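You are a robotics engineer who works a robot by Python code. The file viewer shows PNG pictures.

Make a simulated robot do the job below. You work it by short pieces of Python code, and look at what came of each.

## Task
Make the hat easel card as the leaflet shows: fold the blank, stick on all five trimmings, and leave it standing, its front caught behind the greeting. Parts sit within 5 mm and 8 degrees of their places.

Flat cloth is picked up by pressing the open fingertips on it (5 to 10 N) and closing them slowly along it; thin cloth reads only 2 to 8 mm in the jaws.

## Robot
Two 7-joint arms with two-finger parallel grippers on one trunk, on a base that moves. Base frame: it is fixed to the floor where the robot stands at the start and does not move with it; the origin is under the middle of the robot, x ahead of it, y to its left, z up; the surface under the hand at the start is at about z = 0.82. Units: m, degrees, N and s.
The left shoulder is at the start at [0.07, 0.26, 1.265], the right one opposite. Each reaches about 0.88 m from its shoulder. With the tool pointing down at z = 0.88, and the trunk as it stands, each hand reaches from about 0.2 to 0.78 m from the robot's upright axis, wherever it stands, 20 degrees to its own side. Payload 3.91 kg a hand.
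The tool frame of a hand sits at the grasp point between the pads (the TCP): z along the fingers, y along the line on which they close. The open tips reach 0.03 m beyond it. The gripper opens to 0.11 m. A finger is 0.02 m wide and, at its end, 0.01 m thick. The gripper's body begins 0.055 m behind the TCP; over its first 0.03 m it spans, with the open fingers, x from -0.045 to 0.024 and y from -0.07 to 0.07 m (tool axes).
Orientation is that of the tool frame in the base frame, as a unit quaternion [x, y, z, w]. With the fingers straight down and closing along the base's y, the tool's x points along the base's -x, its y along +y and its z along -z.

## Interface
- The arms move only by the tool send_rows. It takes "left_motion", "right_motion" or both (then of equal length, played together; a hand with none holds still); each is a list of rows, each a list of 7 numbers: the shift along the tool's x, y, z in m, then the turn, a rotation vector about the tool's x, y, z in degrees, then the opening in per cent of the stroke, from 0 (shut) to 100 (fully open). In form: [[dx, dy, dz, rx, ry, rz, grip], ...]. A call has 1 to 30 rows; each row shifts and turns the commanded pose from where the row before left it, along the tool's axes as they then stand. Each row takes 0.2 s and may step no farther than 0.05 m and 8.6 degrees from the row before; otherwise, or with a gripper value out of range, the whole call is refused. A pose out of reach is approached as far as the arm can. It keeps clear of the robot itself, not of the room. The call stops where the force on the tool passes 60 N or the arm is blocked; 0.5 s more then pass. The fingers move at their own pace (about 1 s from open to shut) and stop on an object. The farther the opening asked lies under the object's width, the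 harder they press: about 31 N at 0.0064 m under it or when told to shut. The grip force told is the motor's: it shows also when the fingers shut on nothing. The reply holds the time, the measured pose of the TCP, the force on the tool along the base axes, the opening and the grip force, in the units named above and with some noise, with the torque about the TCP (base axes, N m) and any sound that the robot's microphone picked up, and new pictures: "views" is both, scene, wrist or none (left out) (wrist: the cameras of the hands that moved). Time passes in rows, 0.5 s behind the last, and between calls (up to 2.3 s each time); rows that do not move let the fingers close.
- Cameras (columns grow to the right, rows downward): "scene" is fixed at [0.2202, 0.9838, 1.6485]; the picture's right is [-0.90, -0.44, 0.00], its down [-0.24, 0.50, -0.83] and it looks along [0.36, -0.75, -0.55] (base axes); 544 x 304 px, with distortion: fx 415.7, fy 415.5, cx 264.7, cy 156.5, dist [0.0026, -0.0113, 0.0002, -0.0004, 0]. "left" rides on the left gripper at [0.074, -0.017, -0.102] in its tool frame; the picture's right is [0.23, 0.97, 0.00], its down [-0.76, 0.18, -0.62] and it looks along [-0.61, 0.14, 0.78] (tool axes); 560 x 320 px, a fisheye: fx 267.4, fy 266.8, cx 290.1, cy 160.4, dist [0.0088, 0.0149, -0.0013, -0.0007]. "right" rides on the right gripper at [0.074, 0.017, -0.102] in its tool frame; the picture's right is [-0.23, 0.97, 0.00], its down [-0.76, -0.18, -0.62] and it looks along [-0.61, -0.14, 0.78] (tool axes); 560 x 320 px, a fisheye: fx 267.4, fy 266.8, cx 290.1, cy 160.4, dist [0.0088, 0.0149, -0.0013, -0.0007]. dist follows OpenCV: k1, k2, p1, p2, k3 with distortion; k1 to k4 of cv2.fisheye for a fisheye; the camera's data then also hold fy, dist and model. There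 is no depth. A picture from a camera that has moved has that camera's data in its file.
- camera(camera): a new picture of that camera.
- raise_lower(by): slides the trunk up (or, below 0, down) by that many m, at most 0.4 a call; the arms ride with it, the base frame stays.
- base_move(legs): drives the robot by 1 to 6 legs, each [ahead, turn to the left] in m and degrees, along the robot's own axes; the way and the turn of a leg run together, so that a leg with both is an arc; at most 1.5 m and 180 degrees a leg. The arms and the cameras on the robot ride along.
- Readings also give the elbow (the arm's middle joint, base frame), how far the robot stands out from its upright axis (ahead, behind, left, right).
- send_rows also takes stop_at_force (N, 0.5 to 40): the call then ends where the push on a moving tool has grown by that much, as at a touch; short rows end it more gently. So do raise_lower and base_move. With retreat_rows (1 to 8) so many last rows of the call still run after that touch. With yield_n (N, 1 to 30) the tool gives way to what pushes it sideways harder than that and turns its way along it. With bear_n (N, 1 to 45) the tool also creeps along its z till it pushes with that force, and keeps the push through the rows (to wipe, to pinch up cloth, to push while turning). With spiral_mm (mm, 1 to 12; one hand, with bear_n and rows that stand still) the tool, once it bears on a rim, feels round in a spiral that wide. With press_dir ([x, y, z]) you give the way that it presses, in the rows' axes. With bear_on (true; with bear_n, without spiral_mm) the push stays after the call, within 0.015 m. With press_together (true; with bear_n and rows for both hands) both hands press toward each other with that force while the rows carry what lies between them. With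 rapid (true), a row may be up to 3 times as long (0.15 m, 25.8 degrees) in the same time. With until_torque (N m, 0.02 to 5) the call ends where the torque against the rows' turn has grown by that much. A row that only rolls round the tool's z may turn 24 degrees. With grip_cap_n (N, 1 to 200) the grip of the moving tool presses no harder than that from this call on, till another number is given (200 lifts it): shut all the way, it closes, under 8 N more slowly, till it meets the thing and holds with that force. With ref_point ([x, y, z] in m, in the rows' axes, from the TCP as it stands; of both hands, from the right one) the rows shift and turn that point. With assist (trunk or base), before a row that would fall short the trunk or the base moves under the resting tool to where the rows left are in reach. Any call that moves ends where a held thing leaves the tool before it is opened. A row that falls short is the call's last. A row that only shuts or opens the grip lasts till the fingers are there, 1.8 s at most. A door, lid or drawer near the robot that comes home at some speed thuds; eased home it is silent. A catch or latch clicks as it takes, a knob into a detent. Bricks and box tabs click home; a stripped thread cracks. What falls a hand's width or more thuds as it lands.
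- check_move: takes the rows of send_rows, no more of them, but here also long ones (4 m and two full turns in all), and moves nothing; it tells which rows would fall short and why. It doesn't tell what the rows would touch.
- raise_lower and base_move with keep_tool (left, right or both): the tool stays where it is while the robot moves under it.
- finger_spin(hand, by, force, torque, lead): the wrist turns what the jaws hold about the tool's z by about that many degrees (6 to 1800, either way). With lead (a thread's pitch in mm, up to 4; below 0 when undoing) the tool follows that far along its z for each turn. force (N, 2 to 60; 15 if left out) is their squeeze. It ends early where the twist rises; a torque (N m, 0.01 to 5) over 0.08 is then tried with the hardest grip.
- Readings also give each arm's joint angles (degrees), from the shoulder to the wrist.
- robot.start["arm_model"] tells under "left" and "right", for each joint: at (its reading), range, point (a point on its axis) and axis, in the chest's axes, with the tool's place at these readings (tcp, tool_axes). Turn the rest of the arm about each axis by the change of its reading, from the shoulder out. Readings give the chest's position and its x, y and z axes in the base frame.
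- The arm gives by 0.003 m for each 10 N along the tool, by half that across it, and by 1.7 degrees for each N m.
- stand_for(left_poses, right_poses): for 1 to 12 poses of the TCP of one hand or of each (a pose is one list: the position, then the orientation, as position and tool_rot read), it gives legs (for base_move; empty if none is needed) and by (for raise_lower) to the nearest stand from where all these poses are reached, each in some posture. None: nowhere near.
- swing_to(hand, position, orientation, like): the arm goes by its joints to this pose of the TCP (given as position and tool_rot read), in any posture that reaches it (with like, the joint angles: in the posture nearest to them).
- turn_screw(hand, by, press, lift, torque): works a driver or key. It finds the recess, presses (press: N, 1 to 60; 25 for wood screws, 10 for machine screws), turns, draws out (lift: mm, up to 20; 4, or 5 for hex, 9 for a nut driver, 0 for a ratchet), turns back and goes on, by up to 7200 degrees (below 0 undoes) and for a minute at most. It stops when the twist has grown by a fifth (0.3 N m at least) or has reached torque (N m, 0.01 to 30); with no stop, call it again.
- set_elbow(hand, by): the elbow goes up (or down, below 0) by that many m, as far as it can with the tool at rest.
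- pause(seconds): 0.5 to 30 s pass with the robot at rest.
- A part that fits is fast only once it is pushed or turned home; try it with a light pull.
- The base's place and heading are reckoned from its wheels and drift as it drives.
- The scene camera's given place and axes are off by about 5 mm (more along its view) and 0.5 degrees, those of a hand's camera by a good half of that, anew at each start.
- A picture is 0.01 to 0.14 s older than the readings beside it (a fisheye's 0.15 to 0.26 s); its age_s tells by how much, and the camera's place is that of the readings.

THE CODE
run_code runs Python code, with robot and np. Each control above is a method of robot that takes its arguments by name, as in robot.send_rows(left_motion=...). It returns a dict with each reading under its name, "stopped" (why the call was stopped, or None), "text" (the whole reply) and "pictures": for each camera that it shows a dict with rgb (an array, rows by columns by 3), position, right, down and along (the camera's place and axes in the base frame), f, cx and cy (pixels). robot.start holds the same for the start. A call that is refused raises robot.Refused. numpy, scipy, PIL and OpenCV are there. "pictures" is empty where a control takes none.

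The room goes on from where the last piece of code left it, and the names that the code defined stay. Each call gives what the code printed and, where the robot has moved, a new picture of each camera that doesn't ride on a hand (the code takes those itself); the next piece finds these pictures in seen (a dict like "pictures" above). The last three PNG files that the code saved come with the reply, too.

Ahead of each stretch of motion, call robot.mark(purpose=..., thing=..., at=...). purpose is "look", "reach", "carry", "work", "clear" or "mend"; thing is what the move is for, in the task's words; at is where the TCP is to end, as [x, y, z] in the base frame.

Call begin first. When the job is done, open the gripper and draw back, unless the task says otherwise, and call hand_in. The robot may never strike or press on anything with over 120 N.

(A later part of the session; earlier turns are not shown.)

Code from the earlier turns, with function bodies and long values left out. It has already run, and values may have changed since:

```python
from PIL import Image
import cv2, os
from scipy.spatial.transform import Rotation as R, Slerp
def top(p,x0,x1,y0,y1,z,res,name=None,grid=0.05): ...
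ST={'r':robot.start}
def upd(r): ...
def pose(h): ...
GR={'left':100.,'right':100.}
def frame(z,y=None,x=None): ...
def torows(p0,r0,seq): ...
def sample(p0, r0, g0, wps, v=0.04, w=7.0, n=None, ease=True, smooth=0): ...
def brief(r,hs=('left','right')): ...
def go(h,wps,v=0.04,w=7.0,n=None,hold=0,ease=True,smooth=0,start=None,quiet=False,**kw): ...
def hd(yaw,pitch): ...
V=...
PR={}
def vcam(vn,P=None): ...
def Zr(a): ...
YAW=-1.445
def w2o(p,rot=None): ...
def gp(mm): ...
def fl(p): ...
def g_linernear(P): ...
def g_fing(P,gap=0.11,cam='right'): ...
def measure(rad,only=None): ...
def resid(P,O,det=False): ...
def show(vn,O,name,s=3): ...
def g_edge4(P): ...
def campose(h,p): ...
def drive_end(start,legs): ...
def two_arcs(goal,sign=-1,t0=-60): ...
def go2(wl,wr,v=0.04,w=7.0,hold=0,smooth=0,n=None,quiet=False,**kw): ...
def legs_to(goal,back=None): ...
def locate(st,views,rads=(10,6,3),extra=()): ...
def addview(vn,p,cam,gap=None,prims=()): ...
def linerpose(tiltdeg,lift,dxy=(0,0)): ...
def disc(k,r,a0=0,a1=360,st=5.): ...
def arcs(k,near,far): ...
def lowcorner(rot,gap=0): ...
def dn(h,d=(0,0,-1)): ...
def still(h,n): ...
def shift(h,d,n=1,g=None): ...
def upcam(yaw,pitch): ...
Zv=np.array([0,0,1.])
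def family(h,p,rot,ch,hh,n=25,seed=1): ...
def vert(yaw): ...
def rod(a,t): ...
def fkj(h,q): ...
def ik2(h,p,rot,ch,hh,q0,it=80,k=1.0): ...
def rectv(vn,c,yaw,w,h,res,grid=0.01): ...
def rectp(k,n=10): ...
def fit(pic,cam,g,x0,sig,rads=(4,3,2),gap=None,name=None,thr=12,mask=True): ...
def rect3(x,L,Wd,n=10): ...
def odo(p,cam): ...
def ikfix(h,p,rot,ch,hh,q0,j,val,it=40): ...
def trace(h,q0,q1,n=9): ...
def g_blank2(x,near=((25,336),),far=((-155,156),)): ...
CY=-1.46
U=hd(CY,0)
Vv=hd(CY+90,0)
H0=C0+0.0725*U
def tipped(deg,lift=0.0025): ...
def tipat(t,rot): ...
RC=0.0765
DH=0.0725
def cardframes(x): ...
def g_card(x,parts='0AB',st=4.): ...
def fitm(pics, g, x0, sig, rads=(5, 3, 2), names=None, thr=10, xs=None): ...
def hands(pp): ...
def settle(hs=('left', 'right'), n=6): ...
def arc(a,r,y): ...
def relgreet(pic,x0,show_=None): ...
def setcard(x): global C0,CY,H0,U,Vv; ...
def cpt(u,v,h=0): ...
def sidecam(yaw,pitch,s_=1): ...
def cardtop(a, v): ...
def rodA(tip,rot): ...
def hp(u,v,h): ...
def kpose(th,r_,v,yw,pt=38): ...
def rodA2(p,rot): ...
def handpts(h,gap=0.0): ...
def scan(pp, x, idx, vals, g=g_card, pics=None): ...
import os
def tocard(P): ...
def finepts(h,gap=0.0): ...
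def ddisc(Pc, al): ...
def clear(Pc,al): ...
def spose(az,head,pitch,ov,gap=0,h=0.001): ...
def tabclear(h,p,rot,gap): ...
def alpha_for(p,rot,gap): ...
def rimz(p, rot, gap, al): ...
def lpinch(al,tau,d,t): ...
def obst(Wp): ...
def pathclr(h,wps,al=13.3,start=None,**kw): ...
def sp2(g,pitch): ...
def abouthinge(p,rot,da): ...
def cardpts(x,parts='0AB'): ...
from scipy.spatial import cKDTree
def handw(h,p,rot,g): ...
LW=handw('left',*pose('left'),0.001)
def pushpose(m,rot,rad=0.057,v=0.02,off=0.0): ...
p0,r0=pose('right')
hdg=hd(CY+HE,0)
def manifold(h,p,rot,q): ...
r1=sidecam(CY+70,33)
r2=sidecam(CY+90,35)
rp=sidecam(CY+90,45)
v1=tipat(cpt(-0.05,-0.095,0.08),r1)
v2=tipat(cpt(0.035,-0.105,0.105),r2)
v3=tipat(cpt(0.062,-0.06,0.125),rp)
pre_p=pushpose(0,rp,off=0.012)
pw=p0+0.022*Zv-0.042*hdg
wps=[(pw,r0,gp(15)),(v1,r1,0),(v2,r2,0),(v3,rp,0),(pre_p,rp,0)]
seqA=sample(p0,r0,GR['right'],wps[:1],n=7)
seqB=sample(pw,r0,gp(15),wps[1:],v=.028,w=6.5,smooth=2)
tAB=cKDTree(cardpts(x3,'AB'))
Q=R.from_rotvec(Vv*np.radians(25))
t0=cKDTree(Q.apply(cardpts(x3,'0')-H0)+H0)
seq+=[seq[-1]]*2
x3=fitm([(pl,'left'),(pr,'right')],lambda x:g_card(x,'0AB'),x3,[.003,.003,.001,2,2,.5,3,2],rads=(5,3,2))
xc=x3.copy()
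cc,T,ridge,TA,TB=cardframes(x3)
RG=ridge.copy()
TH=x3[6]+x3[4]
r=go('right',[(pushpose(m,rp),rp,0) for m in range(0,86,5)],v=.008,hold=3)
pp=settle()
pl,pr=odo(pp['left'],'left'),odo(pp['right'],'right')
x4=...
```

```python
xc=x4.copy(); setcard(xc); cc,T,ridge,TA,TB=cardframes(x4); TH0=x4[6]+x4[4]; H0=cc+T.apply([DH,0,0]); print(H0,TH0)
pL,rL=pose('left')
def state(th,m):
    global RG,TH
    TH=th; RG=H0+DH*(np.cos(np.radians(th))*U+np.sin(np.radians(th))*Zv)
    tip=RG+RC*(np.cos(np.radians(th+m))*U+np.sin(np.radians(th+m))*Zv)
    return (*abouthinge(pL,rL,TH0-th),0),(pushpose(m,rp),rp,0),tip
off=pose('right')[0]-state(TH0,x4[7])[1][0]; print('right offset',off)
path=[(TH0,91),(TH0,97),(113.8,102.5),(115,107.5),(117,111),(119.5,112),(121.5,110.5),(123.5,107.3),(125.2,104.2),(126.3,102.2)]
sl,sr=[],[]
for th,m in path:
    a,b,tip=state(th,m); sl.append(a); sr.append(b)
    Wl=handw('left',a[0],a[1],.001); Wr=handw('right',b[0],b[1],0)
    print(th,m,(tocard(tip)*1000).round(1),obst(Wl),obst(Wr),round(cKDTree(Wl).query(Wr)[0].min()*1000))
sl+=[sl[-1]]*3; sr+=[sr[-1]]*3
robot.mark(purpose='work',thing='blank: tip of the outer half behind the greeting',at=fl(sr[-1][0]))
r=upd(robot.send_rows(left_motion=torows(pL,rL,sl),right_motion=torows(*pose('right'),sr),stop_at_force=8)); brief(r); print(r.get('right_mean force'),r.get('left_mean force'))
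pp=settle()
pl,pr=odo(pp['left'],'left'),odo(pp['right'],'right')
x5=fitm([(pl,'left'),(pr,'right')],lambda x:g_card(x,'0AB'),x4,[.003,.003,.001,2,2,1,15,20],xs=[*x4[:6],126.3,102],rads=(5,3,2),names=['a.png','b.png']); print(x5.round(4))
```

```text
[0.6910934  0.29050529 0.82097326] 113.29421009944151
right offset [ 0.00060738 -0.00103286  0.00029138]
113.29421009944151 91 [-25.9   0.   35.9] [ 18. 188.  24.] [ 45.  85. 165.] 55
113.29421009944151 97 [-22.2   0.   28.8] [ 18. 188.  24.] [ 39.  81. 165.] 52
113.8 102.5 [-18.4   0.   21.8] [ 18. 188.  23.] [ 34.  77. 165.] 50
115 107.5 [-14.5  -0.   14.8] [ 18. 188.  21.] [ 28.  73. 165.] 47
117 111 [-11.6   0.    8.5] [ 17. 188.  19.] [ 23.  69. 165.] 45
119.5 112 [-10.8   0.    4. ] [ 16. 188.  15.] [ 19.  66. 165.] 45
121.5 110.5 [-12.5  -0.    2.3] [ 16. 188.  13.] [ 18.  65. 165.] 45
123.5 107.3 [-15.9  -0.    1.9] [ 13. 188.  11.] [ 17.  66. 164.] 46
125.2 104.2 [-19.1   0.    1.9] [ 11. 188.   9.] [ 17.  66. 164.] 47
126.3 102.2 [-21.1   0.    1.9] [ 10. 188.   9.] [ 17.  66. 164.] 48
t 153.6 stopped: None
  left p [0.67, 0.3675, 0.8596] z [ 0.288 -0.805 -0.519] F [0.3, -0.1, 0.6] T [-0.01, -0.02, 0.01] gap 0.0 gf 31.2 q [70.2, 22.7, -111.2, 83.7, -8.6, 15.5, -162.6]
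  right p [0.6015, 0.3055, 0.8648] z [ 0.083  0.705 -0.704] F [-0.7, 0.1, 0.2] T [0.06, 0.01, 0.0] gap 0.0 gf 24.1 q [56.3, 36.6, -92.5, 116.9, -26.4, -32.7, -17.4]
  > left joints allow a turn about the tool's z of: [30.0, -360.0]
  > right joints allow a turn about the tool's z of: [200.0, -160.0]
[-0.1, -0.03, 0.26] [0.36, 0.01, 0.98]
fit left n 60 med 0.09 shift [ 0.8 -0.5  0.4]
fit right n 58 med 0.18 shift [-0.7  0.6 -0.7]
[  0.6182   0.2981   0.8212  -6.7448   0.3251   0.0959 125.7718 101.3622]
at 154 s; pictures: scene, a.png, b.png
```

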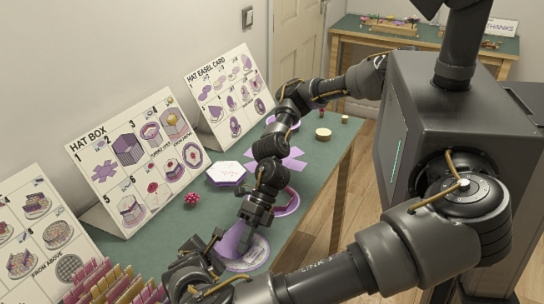

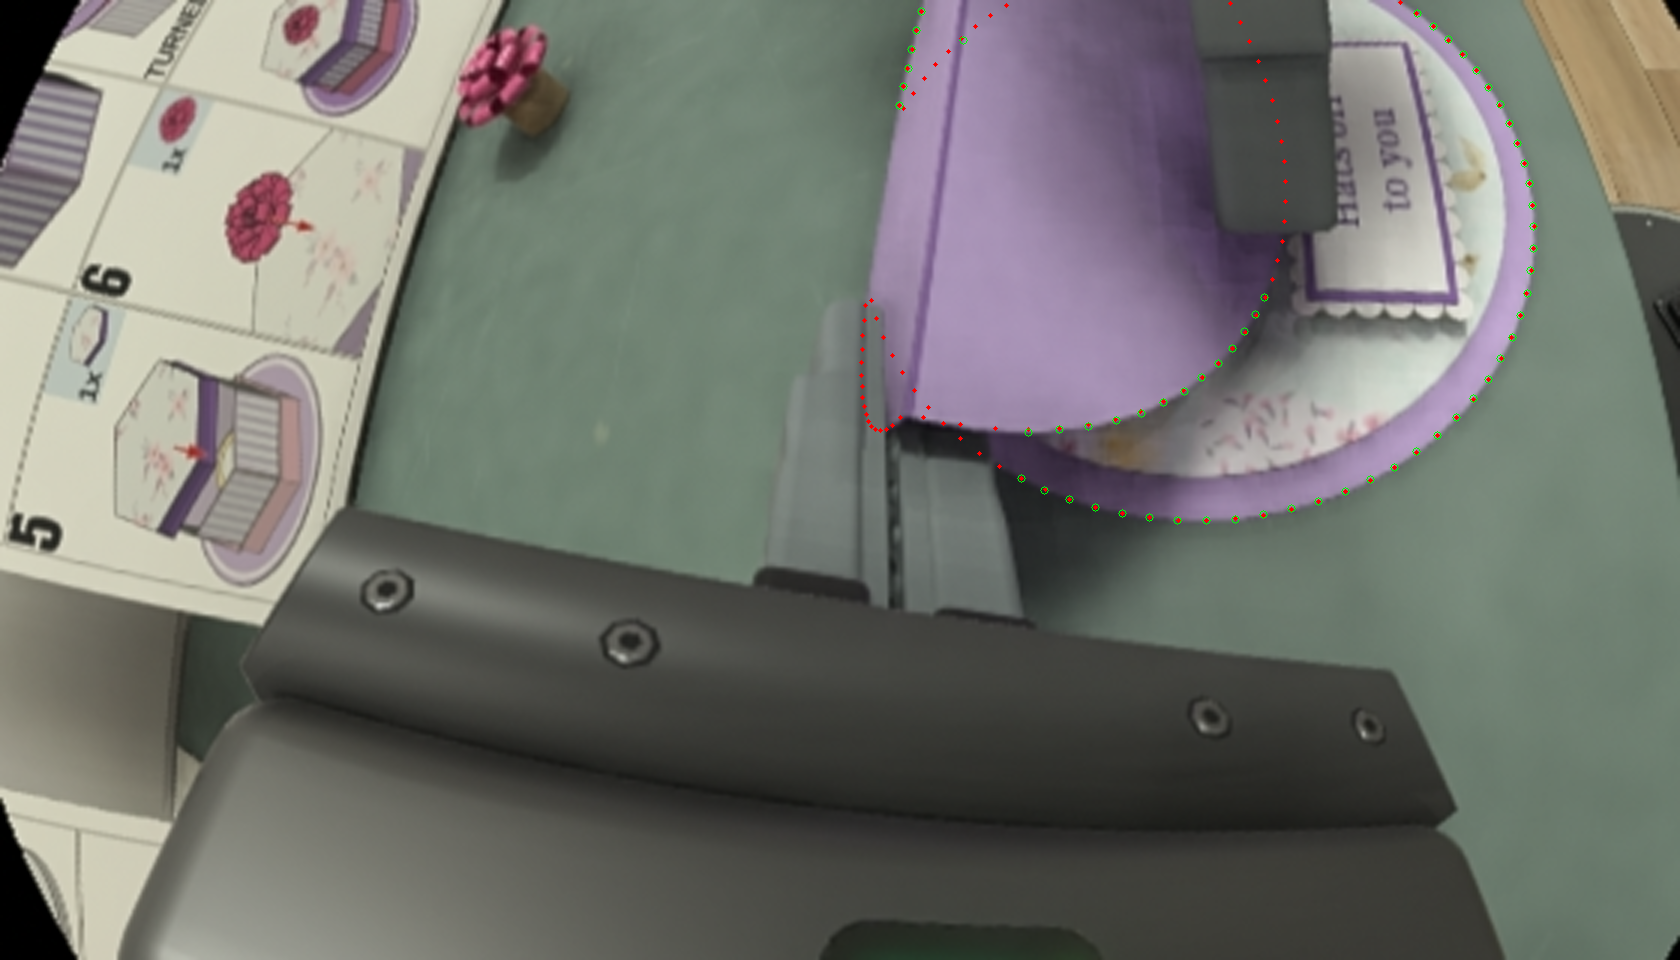

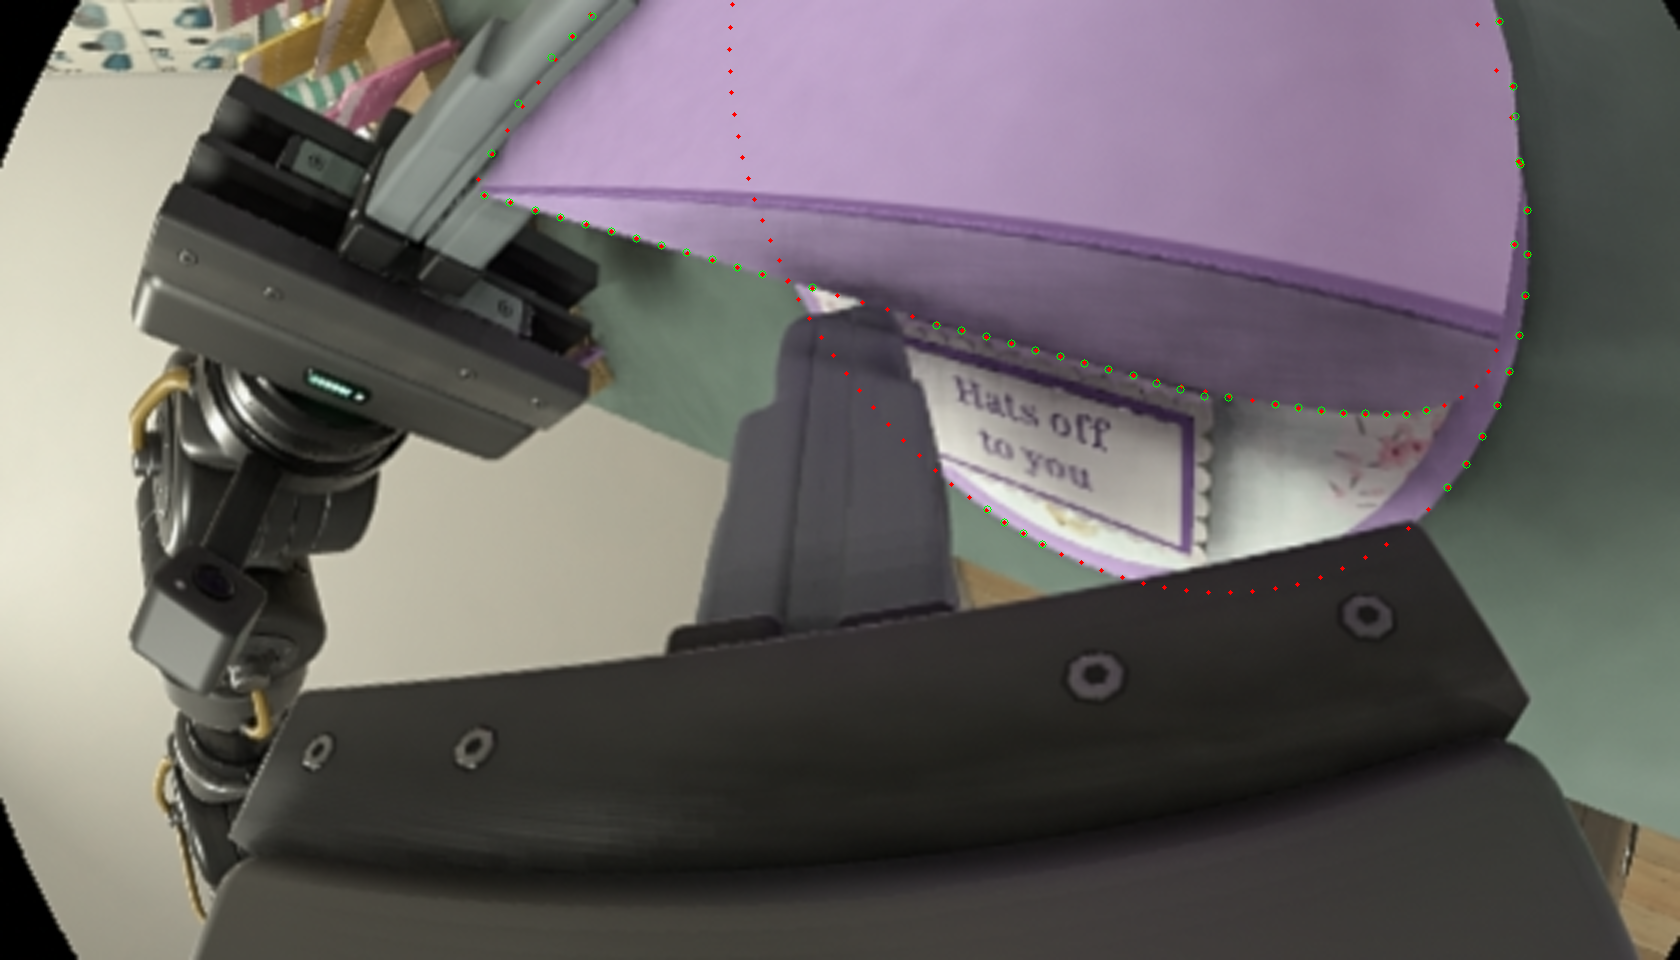

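```python
print(list(V.keys())); print({k:np.round(v,4) for k,v in PR.items() if not k.startswith('v_')}); print(os.listdir('pics')[:10],len(os.listdir('pics')))
ims=[]
for k in V:
    v=V[k]; pic=v['pic'] if isinstance(v,dict) and 'pic' in v else (v[0] if isinstance(v,(tuple,list)) else v)
    im=cv2.resize(pic['rgb'],(420,240)).copy(); cv2.putText(im,k,(5,20),0,.7,(255,0,0),2); ims.append(im)
while len(ims)%4: ims.append(ims[0]*0)
Image.fromarray(np.vstack([np.hstack(ims[i:i+4]) for i in range(0,len(ims),4)])).save('a.png')
```

```text
['S0', 'L0', 'R0', 'R1', 'R2', 'R3', 'L1', 'R4', 'L2', 'R7', 'L3', 'R8', 'L4', 'R9', 'S2', 'L5', 'R10', 'S3', 'L6', 'L7', 'R11', 'R12', 'R13']
{'left': array([-0.0007,  0.0017,  0.0003, -0.1205, -0.0862,  0.0456]), 'right': array([ 0.0048,  0.0008,  0.0062,  0.1326, -0.2353,  0.0042]), 'scene': array([-0.0029, -0.001 , -0.0047, -0.2371,  0.2691, -0.1191]), 'tz': array([0.8187]), 'hex': array([ 0.7231, -0.14  , -1.4132,  0.0548,  0.0596,  0.0303]), 'blank': array([ 0.6318,  0.3013, -1.3609,  0.0765,  0.0725]), 'liner': array([ 0.6155, -0.3541,  0.8488,  0.0695]), 'brim': array([ 0.7867, -0.359 ,  0.8471,  0.0698]), 'st1': array([ 0.0033, -0.0012,  0.1408]), 'fing': array([ 0.0097,  0.0298,  0.0093, -0.0004]), 'edge': array([ 0.5196, -1.4317]), 'fgap': array([0.0008]), 'st2': array([0.0013, 0.0001, 0.0304]), 'ring': array([0.631 , 0.067 , 0.8195, 0.084 ]), 'hl': array([0.635 , 0.3033, 0.8348, 0.1061, 0.0341]), 'hl2': array([0.6312, 0.2999, 0.8279, 0.1037, 0.0284]), 'blank3': array([0.632 , 0.2939, 1.5309, 0.0765, 0.0725]), 'ln': array([0.6307, 0.3   , 0.8197, 0.    , 0.    ]), 'st3': array([ 0.0035,  0.0012, -0.0434])}
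['738_right.png', '136_right.png', '645_scene.json', '459_right.png', '001_scene.png', '178_left.png', '544_left.json', '021_right.json', '149_right.json', '714_right.json'] 1504
at 154 s; pictures: a.png
```

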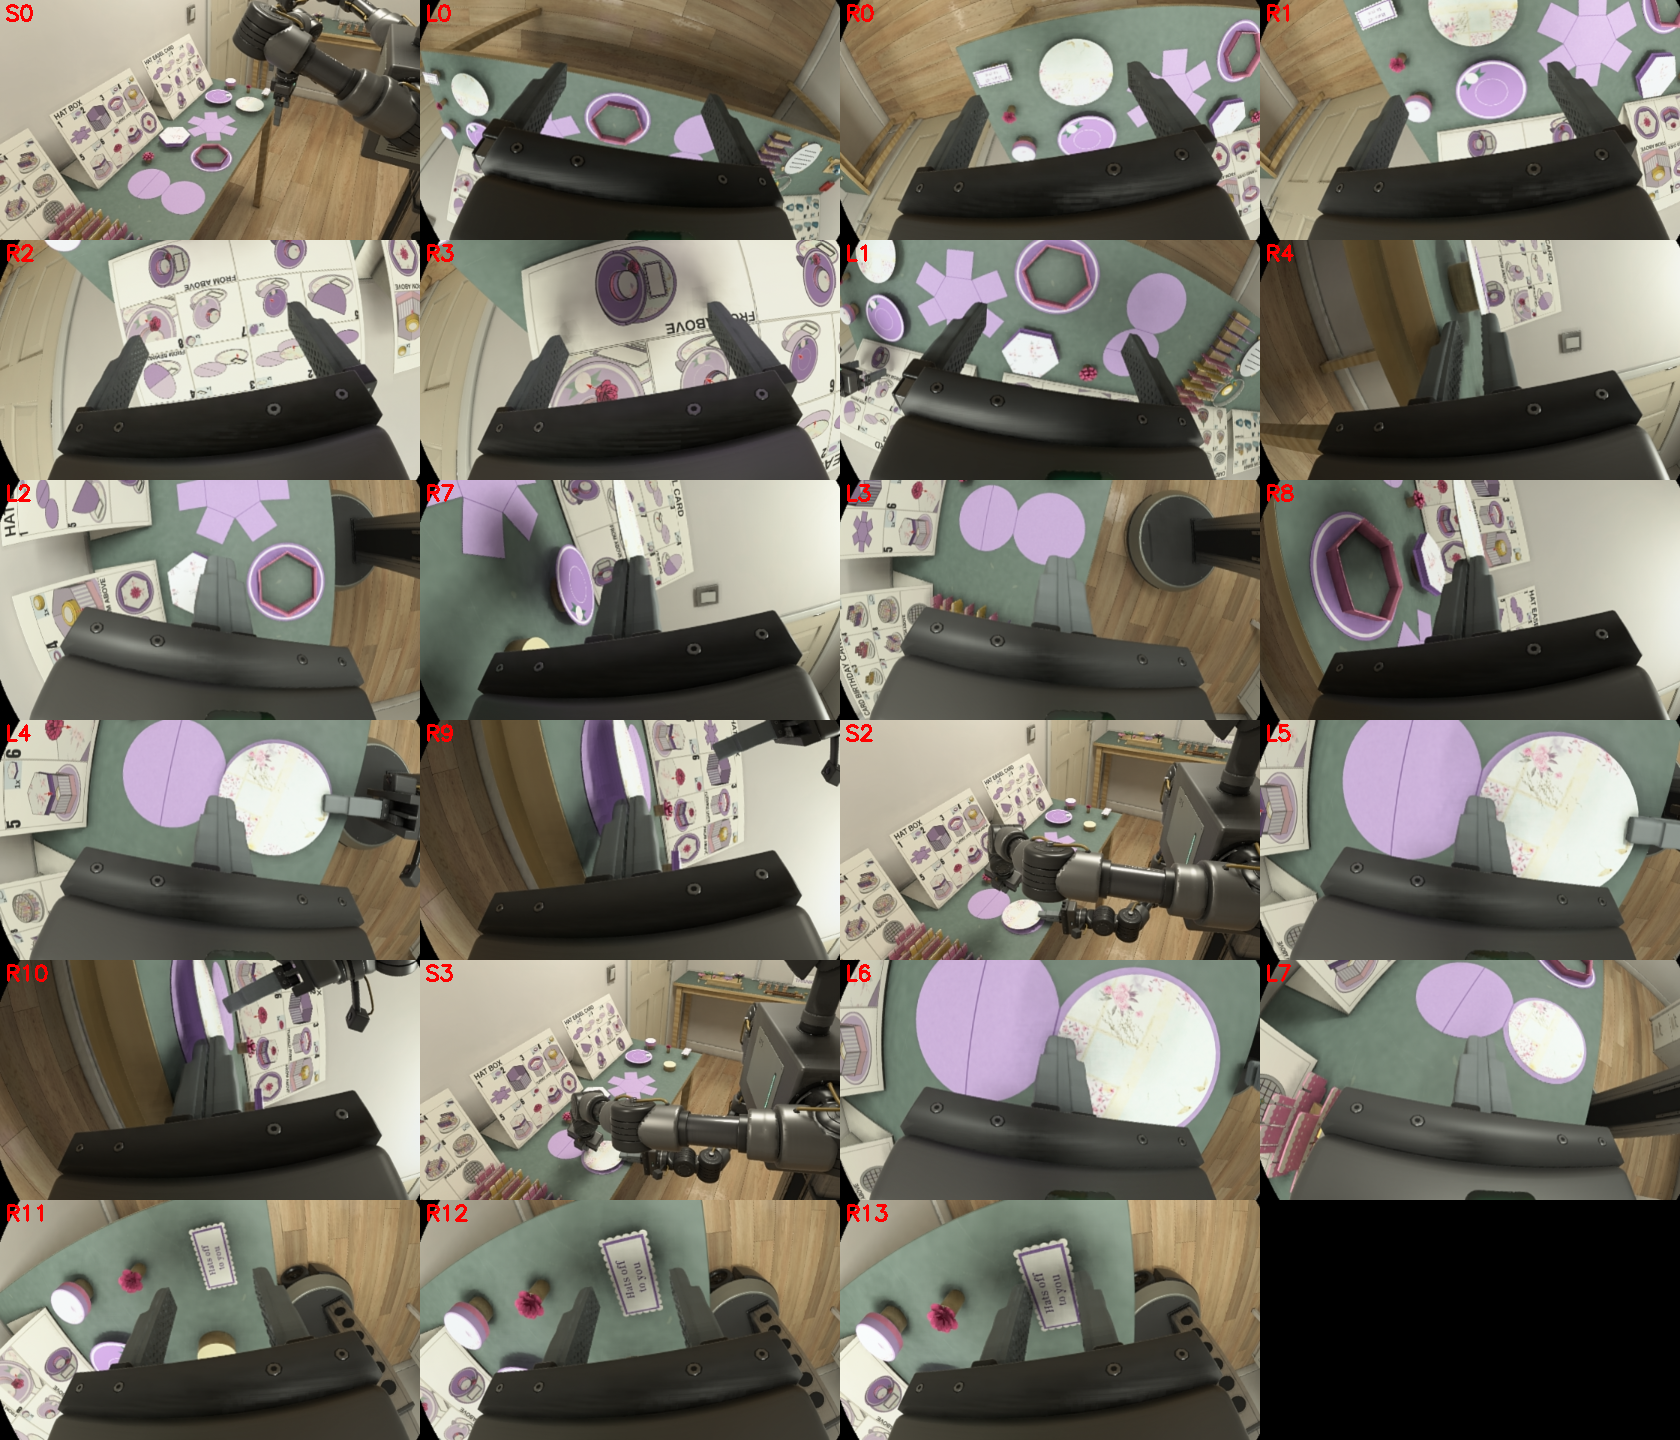

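```python
a=np.hstack([top(vcam(k),0.48,1.05,-0.6,0.8,0.8187,0.001) for k in ('L1',)]); b=top(vcam('S0'),0.48,1.05,-0.6,0.8,0.8187,0.001)
Image.fromarray(np.vstack([a,b])).save('a.png')
Image.fromarray(np.vstack([top(vcam(k),0.48,1.05,-0.6,0.8,0.8187,0.001) for k in ('L2','R1')])).save('b.png')
Image.fromarray(np.hstack([top(vcam(k),0.48,0.95,0.42,0.75,0.85,0.0007) for k in ('L1','L0','S0')])).save('c.png')
```

```text
at 154 s; pictures: a.png, b.png, c.png
```

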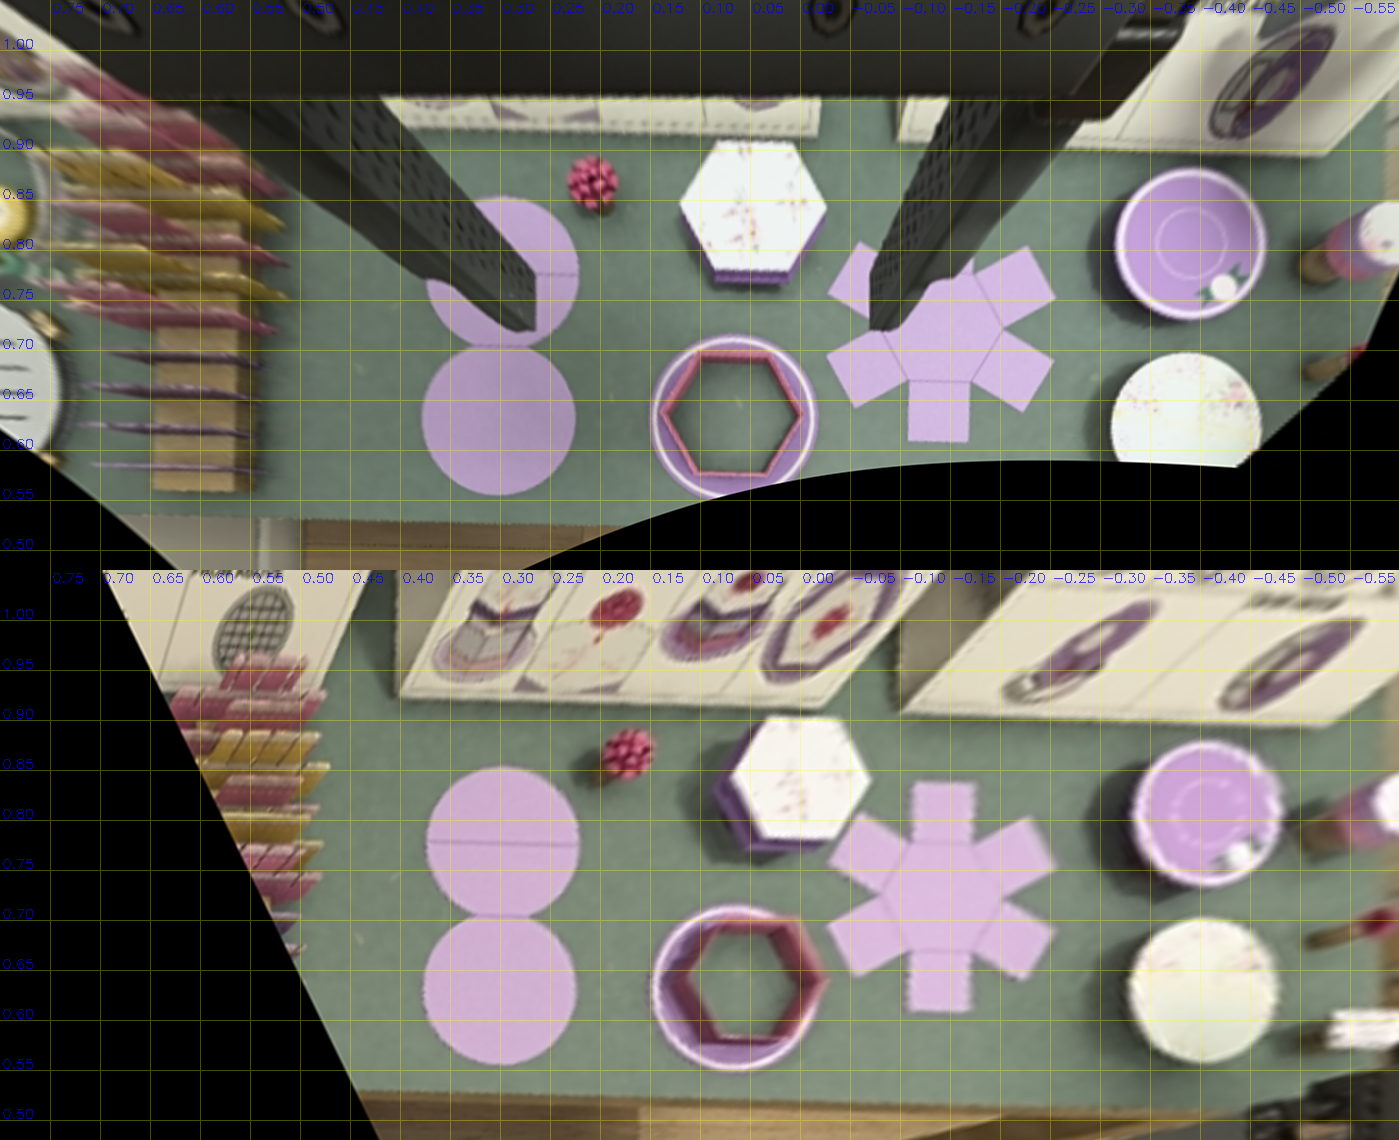

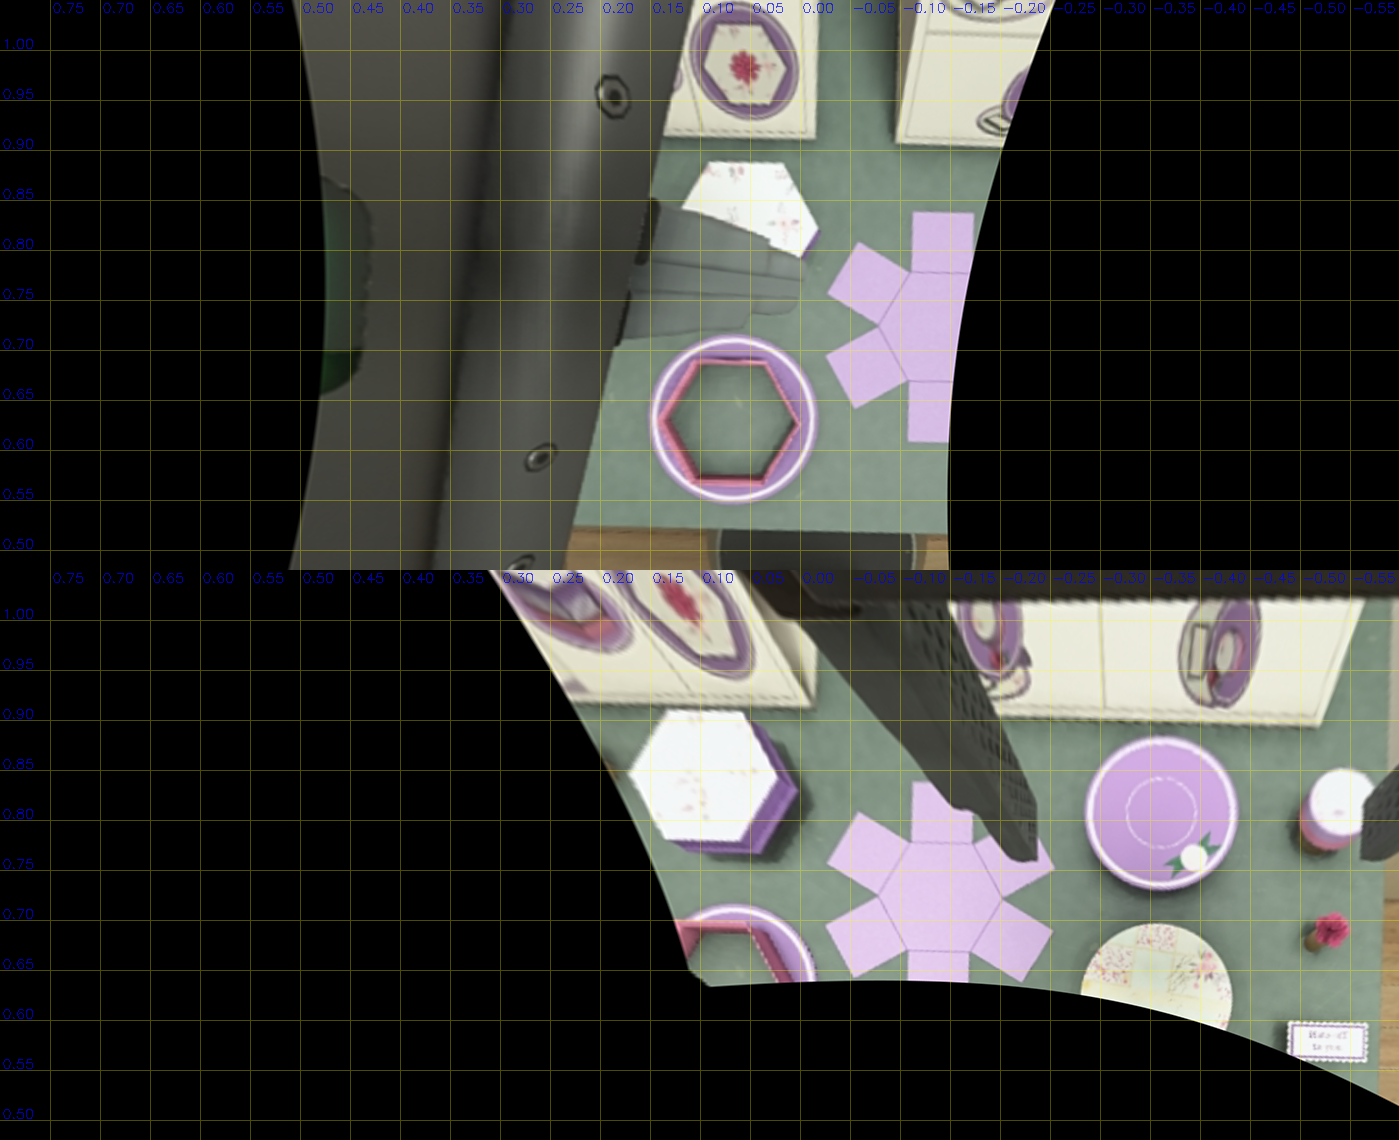

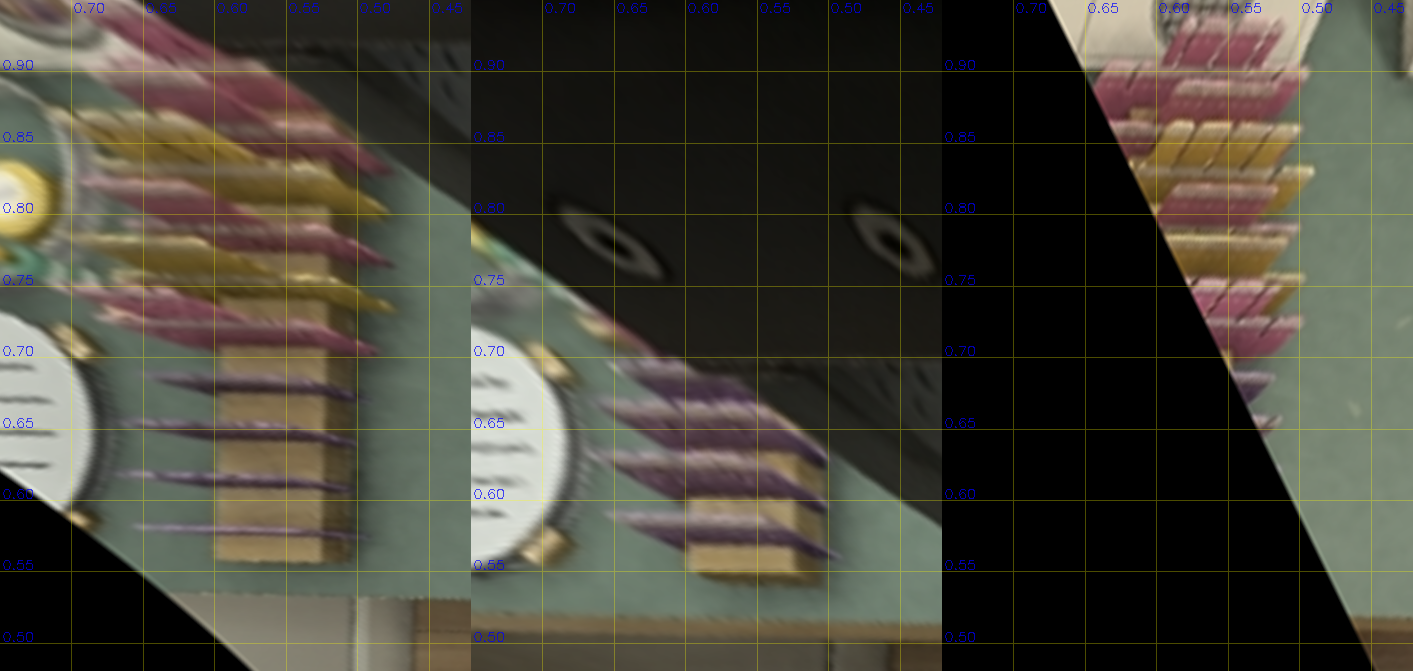

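```python
BR=w2o([0.7867,-0.359,0.8475]); BX=hd(YAW,0); BY=hd(YAW+90,0)
def obst2(Wp):
    h=Wp[:,2]-0.8195
    def bx(x0,x1,y0,y1,z1):
        d=np.stack([np.maximum(x0-Wp[:,0],Wp[:,0]-x1),np.maximum(y0-Wp[:,1],Wp[:,1]-y1),Wp[:,2]-z1],1)
        return np.where(d.max(1)>0,np.linalg.norm(np.maximum(d,0),axis=1),d.max(1)).min()
    dx=(0.5235+0.025*(Wp[:,1]-0.3))-Wp[:,0]; t=np.where((dx>0)&(h>0),np.hypot(dx,h),np.maximum(dx,h)).min()
    rack=min(bx(.55,.70,.51,.67,.865),bx(.705,.9,.497,.67,.865),bx(.705,.9,.535,.64,.897))
    leaf=((0.9035+0.025*(Wp[:,1]+0.098)-Wp[:,0])*np.cos(np.radians(30))+h*0.5).min()
    def cyl(x,y,r_,z1):
        dr=np.hypot(Wp[:,0]-x,Wp[:,1]-y)-r_; dz=Wp[:,2]-z1; return np.where((dr>0)&(dz>0),np.hypot(dr,dz),np.maximum(dr,dz)).min()
    return dict(table=round(t*1000),rack=round(rack*1000),leaf=round(leaf*1000),ring=round(cyl(.628,.066,.084,.846)*1000),lid=round(cyl(.812,.05,.075,.866)*1000),pom=round(cyl(.835,.206,.025,.866)*1000))
def brimgrasp(s,tau,side,depth=0.02):
    # tool pose in the brim's frame (x to its top, y left, z out of its face)
    z=np.array([-np.sin(np.radians(tau)),-np.cos(np.radians(tau)),0]); x=side*np.array([np.cos(np.radians(tau)),-np.sin(np.radians(tau)),0])
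    c=np.array([s,np.sqrt(0.07**2-s*s),0]); return c+z*(depth-0.03),frame(z,x=x)
def pickpose(s,tau,side,pitch,depth=0.02):
    g,gr=brimgrasp(s,tau,side,depth); Rb=Zr(YAW); p=BR+Rb.apply(g); rot=Rb*gr; zh=rot.apply([0,0,1])
    piv=BR+zh*0.03; Q=R.from_rotvec(np.cross(Zv,zh)*np.radians(pitch)); return piv+Q.apply(p-piv),Q*rot
def brimframe(x,off=0.0012):
    c,T,ridge,TA,TB=cardframes(x); b=-TB.apply([1,0,0]); v=TB.apply([0,1,0]); n=np.cross(b,v)
    return ridge+n*off,R.from_matrix(np.array([b,v,n]).T)
for side in (1,-1):
  for s,tau,pitch in [(.022,0,14),(.022,8,16),(.022,12,22),(.03,5,18),(.04,0,16),(.04,10,16),(.045,15,14),(.04,20,14),(.035,25,14)]:
    p,rot=pickpose(s,tau,side,pitch); o=obst2(handw('left',p,rot,.056)); txt=''
    for dy,yaw in [(0,-7),(-.03,-1.4),(-.03,8)]:
        x=np.array([.622,.298+dy,.8208,yaw,0,0,127.5,99.5]); c,Rb=brimframe(x); g,gr=brimgrasp(s,tau,side); o2=obst2(handw('left',c+Rb.apply(g),Rb*gr,.012)); txt+=' | tab %d rack %d'%(o2['table'],o2['rack'])
    print(side,s,tau,pitch,'pick leaf',o['leaf'],'table',obst2(handw('left',p,rot,0))['table'],'lid',o['lid'],txt)
```

```text
1 0.022 0 14 pick leaf 9 table 12 lid 31  | tab 4 rack -28 | tab 4 rack -27 | tab 4 rack -29
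1 0.022 8 16 pick leaf 1 table 18 lid 41  | tab 11 rack -24 | tab 11 rack -9 | tab 11 rack -11
1 0.022 12 22 pick leaf 7 table 37 lid 78  | tab 15 rack -27 | tab 15 rack -11 | tab 15 rack -1
1 0.03 5 18 pick leaf 2 table 23 lid 54  | tab 14 rack -26 | tab 14 rack -10 | tab 14 rack -11
1 0.04 0 16 pick leaf -4 table 15 lid 45  | tab 17 rack -25 | tab 17 rack -15 | tab 17 rack -16
1 0.04 10 16 pick leaf -18 table 17 lid 46  | tab 26 rack -20 | tab 26 rack -11 | tab 26 rack 7
1 0.045 15 14 pick leaf -36 table 11 lid 48  | tab 34 rack -4 | tab 34 rack -2 | tab 34 rack 14
1 0.04 20 14 pick leaf -39 table 12 lid 55  | tab 35 rack 3 | tab 35 rack 7 | tab 35 rack 15
1 0.035 25 14 pick leaf -42 table 13 lid 65  | tab 37 rack 12 | tab 37 rack 17 | tab 37 rack 14
-1 0.022 0 14 pick leaf 46 table 12 lid 31  | tab -2 rack -28 | tab -2 rack -27 | tab -2 rack -29
-1 0.022 8 16 pick leaf 41 table 18 lid 41  | tab 9 rack -24 | tab 9 rack -9 | tab 9 rack -11
-1 0.022 12 22 pick leaf 46 table 37 lid 78  | tab 15 rack -27 | tab 15 rack -11 | tab 15 rack -1
-1 0.03 5 18 pick leaf 39 table 23 lid 54  | tab 10 rack -26 | tab 10 rack -10 | tab 10 rack -11
-1 0.04 0 16 pick leaf 32 table 15 lid 45  | tab 11 rack -25 | tab 11 rack -15 | tab 11 rack -16
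-1 0.04 10 16 pick leaf 22 table 17 lid 46  | tab 25 rack -20 | tab 25 rack -11 | tab 25 rack 7
-1 0.045 15 14 pick leaf 3 table 11 lid 48  | tab 36 rack -4 | tab 36 rack -2 | tab 36 rack 14
-1 0.04 20 14 pick leaf -9 table 12 lid 55  | tab 41 rack 3 | tab 41 rack 7 | tab 41 rack 12
-1 0.035 25 14 pick leaf -21 table 13 lid 65  | tab 46 rack 8 | tab 46 rack 15 | tab 46 rack 14
at 154 s; pictures: none, as the robot has not moved
```

```python
r=ST['r']; ch=np.array(r['chest position']); hh=r['robot x, y, heading'][2]
for dy,yaw in [(0,-6.7),(-.02,5),(-.02,12)]:
  print(dy,yaw)
  for s,tau in [(.035,25),(.045,25),(.035,32),(.045,32),(.045,40),(.055,45)]:
    x=np.array([.619,.298+dy,.8208,yaw,0,0,127.5,99.5]); c,Rb=brimframe(x); g,gr=brimgrasp(s,tau,1); p,rot=c+Rb.apply(g),Rb*gr
    pb=p-rot.apply([0,0,.035]); o2=obst2(handw('left',p,rot,.012)); o3=obst2(handw('left',pb,rot,.012))
    print('  ',s,tau,p.round(3),rot.apply([0,0,1]).round(2),'tab',o2['table'],'rack',o2['rack'],o3['rack'],'leaf',o3['leaf'],ik2('left',p,rot,ch,hh,[75,15,-111,70,-40,50,-110]),ik2('left',pb,rot,ch,hh,[75,15,-111,70,-40,50,-110])[1:3])
```

```text
0 -6.7
   0.035 25 [0.681 0.361 0.908] [-0.39 -0.87 -0.31] tab 37 rack 12 12 leaf 153 (array([  74.,    0., -124.,   37.,   -9.,   86.,  -87.]), 0.0, 23, array([0.5 , 0.57, 1.14])) (0.0, 22)
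   0.045 25 [0.687 0.353 0.915] [-0.39 -0.87 -0.31] tab 44 rack 20 19 leaf 152 (array([  74.,   -1., -124.,   36.,   -7.,   86.,  -84.]), 0.0, 22, array([0.5 , 0.56, 1.14])) (0.0, 21)
   0.035 32 [0.682 0.36  0.909] [-0.46 -0.8  -0.39] tab 44 rack 29 29 leaf 149 (array([  75.,   -3., -131.,   34.,   -5.,   89.,  -83.]), 0.0, 16, array([0.51, 0.55, 1.15])) (0.0, 16)
   0.045 32 [0.688 0.352 0.916] [-0.46 -0.8  -0.39] tab 51 rack 38 38 leaf 147 (array([  75.,   -4., -130.,   32.,   -3.,   89.,  -81.]), 0.0, 17, array([0.51, 0.55, 1.15])) (0.0, 15)
   0.045 40 [0.688 0.352 0.917] [-0.52 -0.71 -0.47] tab 59 rack 56 55 leaf 143 (array([  76.,   -9., -137.,   27.,    3.,   94.,  -76.]), 0.0, 10, array([0.51, 0.52, 1.15])) (4.4, 4)
   0.055 45 [0.694 0.34  0.925] [-0.56 -0.65 -0.52] tab 71 rack 78 78 leaf 139 (array([  74.,  -14., -141.,   16.,    3.,  101.,  -74.]), 0.0, 6, array([0.51, 0.48, 1.14])) (11.7, 7)
-0.02 5
   0.035 25 [0.667 0.352 0.908] [-0.21 -0.93 -0.31] tab 37 rack 11 11 leaf 197 (array([  72.,   11., -106.,   56.,  -31.,   63.,  -99.]), 0.0, 34, array([0.48, 0.63, 1.13])) (0.0, 35)
   0.045 25 [0.674 0.346 0.915] [-0.21 -0.93 -0.31] tab 44 rack 19 19 leaf 194 (array([  72.,    9., -106.,   55.,  -31.,   63.,  -98.]), 0.0, 32, array([0.48, 0.63, 1.14])) (0.0, 34)
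   0.035 32 [0.668 0.352 0.909] [-0.29 -0.88 -0.39] tab 44 rack 26 26 leaf 192 (array([  76.,    7., -112.,   53.,  -33.,   66., -100.]), 0.0, 30, array([0.49, 0.61, 1.16])) (0.0, 31)
   0.045 32 [0.675 0.345 0.916] [-0.29 -0.88 -0.39] tab 51 rack 35 35 leaf 189 (array([  76.,    5., -112.,   52.,  -32.,   67.,  -98.]), 0.0, 28, array([0.5 , 0.6 , 1.16])) (0.0, 29)
   0.045 40 [0.676 0.344 0.917] [-0.37 -0.8  -0.47] tab 59 rack 51 48 leaf 184 (array([  80.,    0., -121.,   48.,  -32.,   72.,  -98.]), 0.0, 23, array([0.51, 0.58, 1.18])) (0.0, 23)
   0.055 45 [0.684 0.334 0.925] [-0.42 -0.75 -0.52] tab 71 rack 72 70 leaf 177 (array([  82.,   -5., -127.,   44.,  -27.,   76.,  -93.]), 0.0, 18, array([0.52, 0.55, 1.19])) (0.0, 17)
-0.02 12
   0.035 25 [0.658 0.357 0.908] [-0.09 -0.95 -0.31] tab 37 rack 24 17 leaf 214 (array([ 68.,  17., -98.,  67., -31.,  51., -96.]), 0.0, 40, array([0.45, 0.67, 1.12])) (0.0, 43)
   0.045 25 [0.666 0.352 0.915] [-0.09 -0.95 -0.31] tab 44 rack 27 24 leaf 211 (array([ 69.,  16., -98.,  66., -31.,  51., -95.]), 0.0, 39, array([0.45, 0.66, 1.12])) (0.0, 42)
   0.035 32 [0.658 0.357 0.909] [-0.18 -0.9  -0.39] tab 44 rack 27 19 leaf 209 (array([  72.,   14., -103.,   64.,  -35.,   54.,  -97.]), 0.0, 37, array([0.47, 0.65, 1.14])) (0.0, 39)
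   0.045 32 [0.667 0.352 0.916] [-0.18 -0.9  -0.39] tab 51 rack 31 24 leaf 206 (array([  73.,   13., -103.,   62.,  -34.,   54.,  -96.]), 0.0, 36, array([0.47, 0.65, 1.15])) (0.0, 38)
   0.045 40 [0.667 0.351 0.917] [-0.27 -0.84 -0.47] tab 59 rack 45 37 leaf 200 (array([  78.,    8., -110.,   58.,  -37.,   59.,  -97.]), 0.0, 31, array([0.49, 0.62, 1.17])) (0.0, 32)
   0.055 45 [0.677 0.342 0.925] [-0.32 -0.79 -0.52] tab 71 rack 64 58 leaf 192 (array([  81.,    2., -116.,   53.,  -37.,   64.,  -96.]), 0.0, 25, array([0.51, 0.59, 1.19])) (0.0, 26)
at 154 s; pictures: none, as the robot has not moved
```

```python
xc=x5.copy(); setcard(xc); cc,T,ridge,TA,TB=cardframes(x5); TH0=x5[6]+x5[4]; H0=cc+T.apply([DH,0,0]); pL,rL=pose('left')
off=pose('right')[0]-state(TH0,x5[7])[1][0]; print(off,TH0)
sl,sr=[],[]
for th,m in [(127.2,100.5),(128.2,98.8),(128.4,97),(128.4,92)]:
    a,b,tip=state(th,m); sl.append(a); sr.append((b[0]+off,b[1],0)); print((tocard(tip)*1000).round(1),obst(handw('left',a[0],a[1],.001)))
q_=sr[-1][0]
for d in ([-.006,-.003,.008],[-.012,-.012,.024],[-.014,-.026,.042],[-.014,-.036,.052]):
    sr.append((q_+d[0]*U+d[1]*Vv+d[2]*Zv,rp,0)); sl.append(sl[-1])
sl+=[sl[-1]]*2; sr+=[sr[-1]]*2
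robot.mark(purpose='clear',thing='blank: outer half, tip against the greeting',at=fl(sr[-1][0]))
r=upd(robot.send_rows(left_motion=torows(pL,rL,sl),right_motion=torows(*pose('right'),sr))); brief(r); print(r.get('right_mean force'),r.get('left_mean force'))
pp=settle()
pl,pr=odo(pp['left'],'left'),odo(pp['right'],'right')
x6=fitm([(pl,'left'),(pr,'right')],lambda x:g_card(x,'0AB'),x5,[.003,.003,.001,2,2,1,5,8],xs=[*x5[:6],128,99],rads=(5,3,2),names=['a.png','b.png']); print(x6.round(4))
c,T,ridge,TA,TB=cardframes(x6); print('tip',T.inv().apply(ridge+TB.apply([RC,0,0])-c)*1000)
```

```text
[ 0.00087117 -0.00056051 -0.00116023] 126.0969117242046
[-22.8   0.    2.5] [  6. 189.   8.]
[-24.5   0.    2.4] [  5. 189.   8.]
[-26.2   0.    3.7] [  5. 189.   8.]
[-30.8   0.    8.6] [  5. 189.   8.]
t 155.7 stopped: None
  left p [0.6688, 0.3674, 0.8602] z [ 0.299 -0.808 -0.508] F [0.6, -1.2, -0.5] T [0.01, 0.02, 0.04] gap 0.0 gf 31.0 q [69.6, 23.2, -111.4, 84.2, -7.2, 15.0, -164.7]
  right p [0.5771, 0.2742, 0.9205] z [ 0.094  0.7   -0.708] F [0.5, -0.1, -0.5] T [0.02, 0.02, 0.03] gap 0.0 gf 24.2 q [62.3, 41.1, -92.8, 130.5, -33.9, -38.3, -5.5]
  > left joints allow a turn about the tool's z of: [20.0, -360.0]
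  > right joints allow a turn about the tool's z of: [170.0, -160.0]
[-0.43, -0.05, 0.19] [-0.02, -0.15, 0.06]
fit left n 53 med 0.1 shift [ 0.5  0.2 -0.1]
fit right n 44 med 0.1 shift [-0.5 -0.4 -0.2]
[  0.6179   0.2993   0.8215  -7.2261   0.8896   0.1233 126.9466  81.2179]
tip [-38.51973109  -0.          21.83342041]
at 156 s; pictures: scene, a.png, b.png
```

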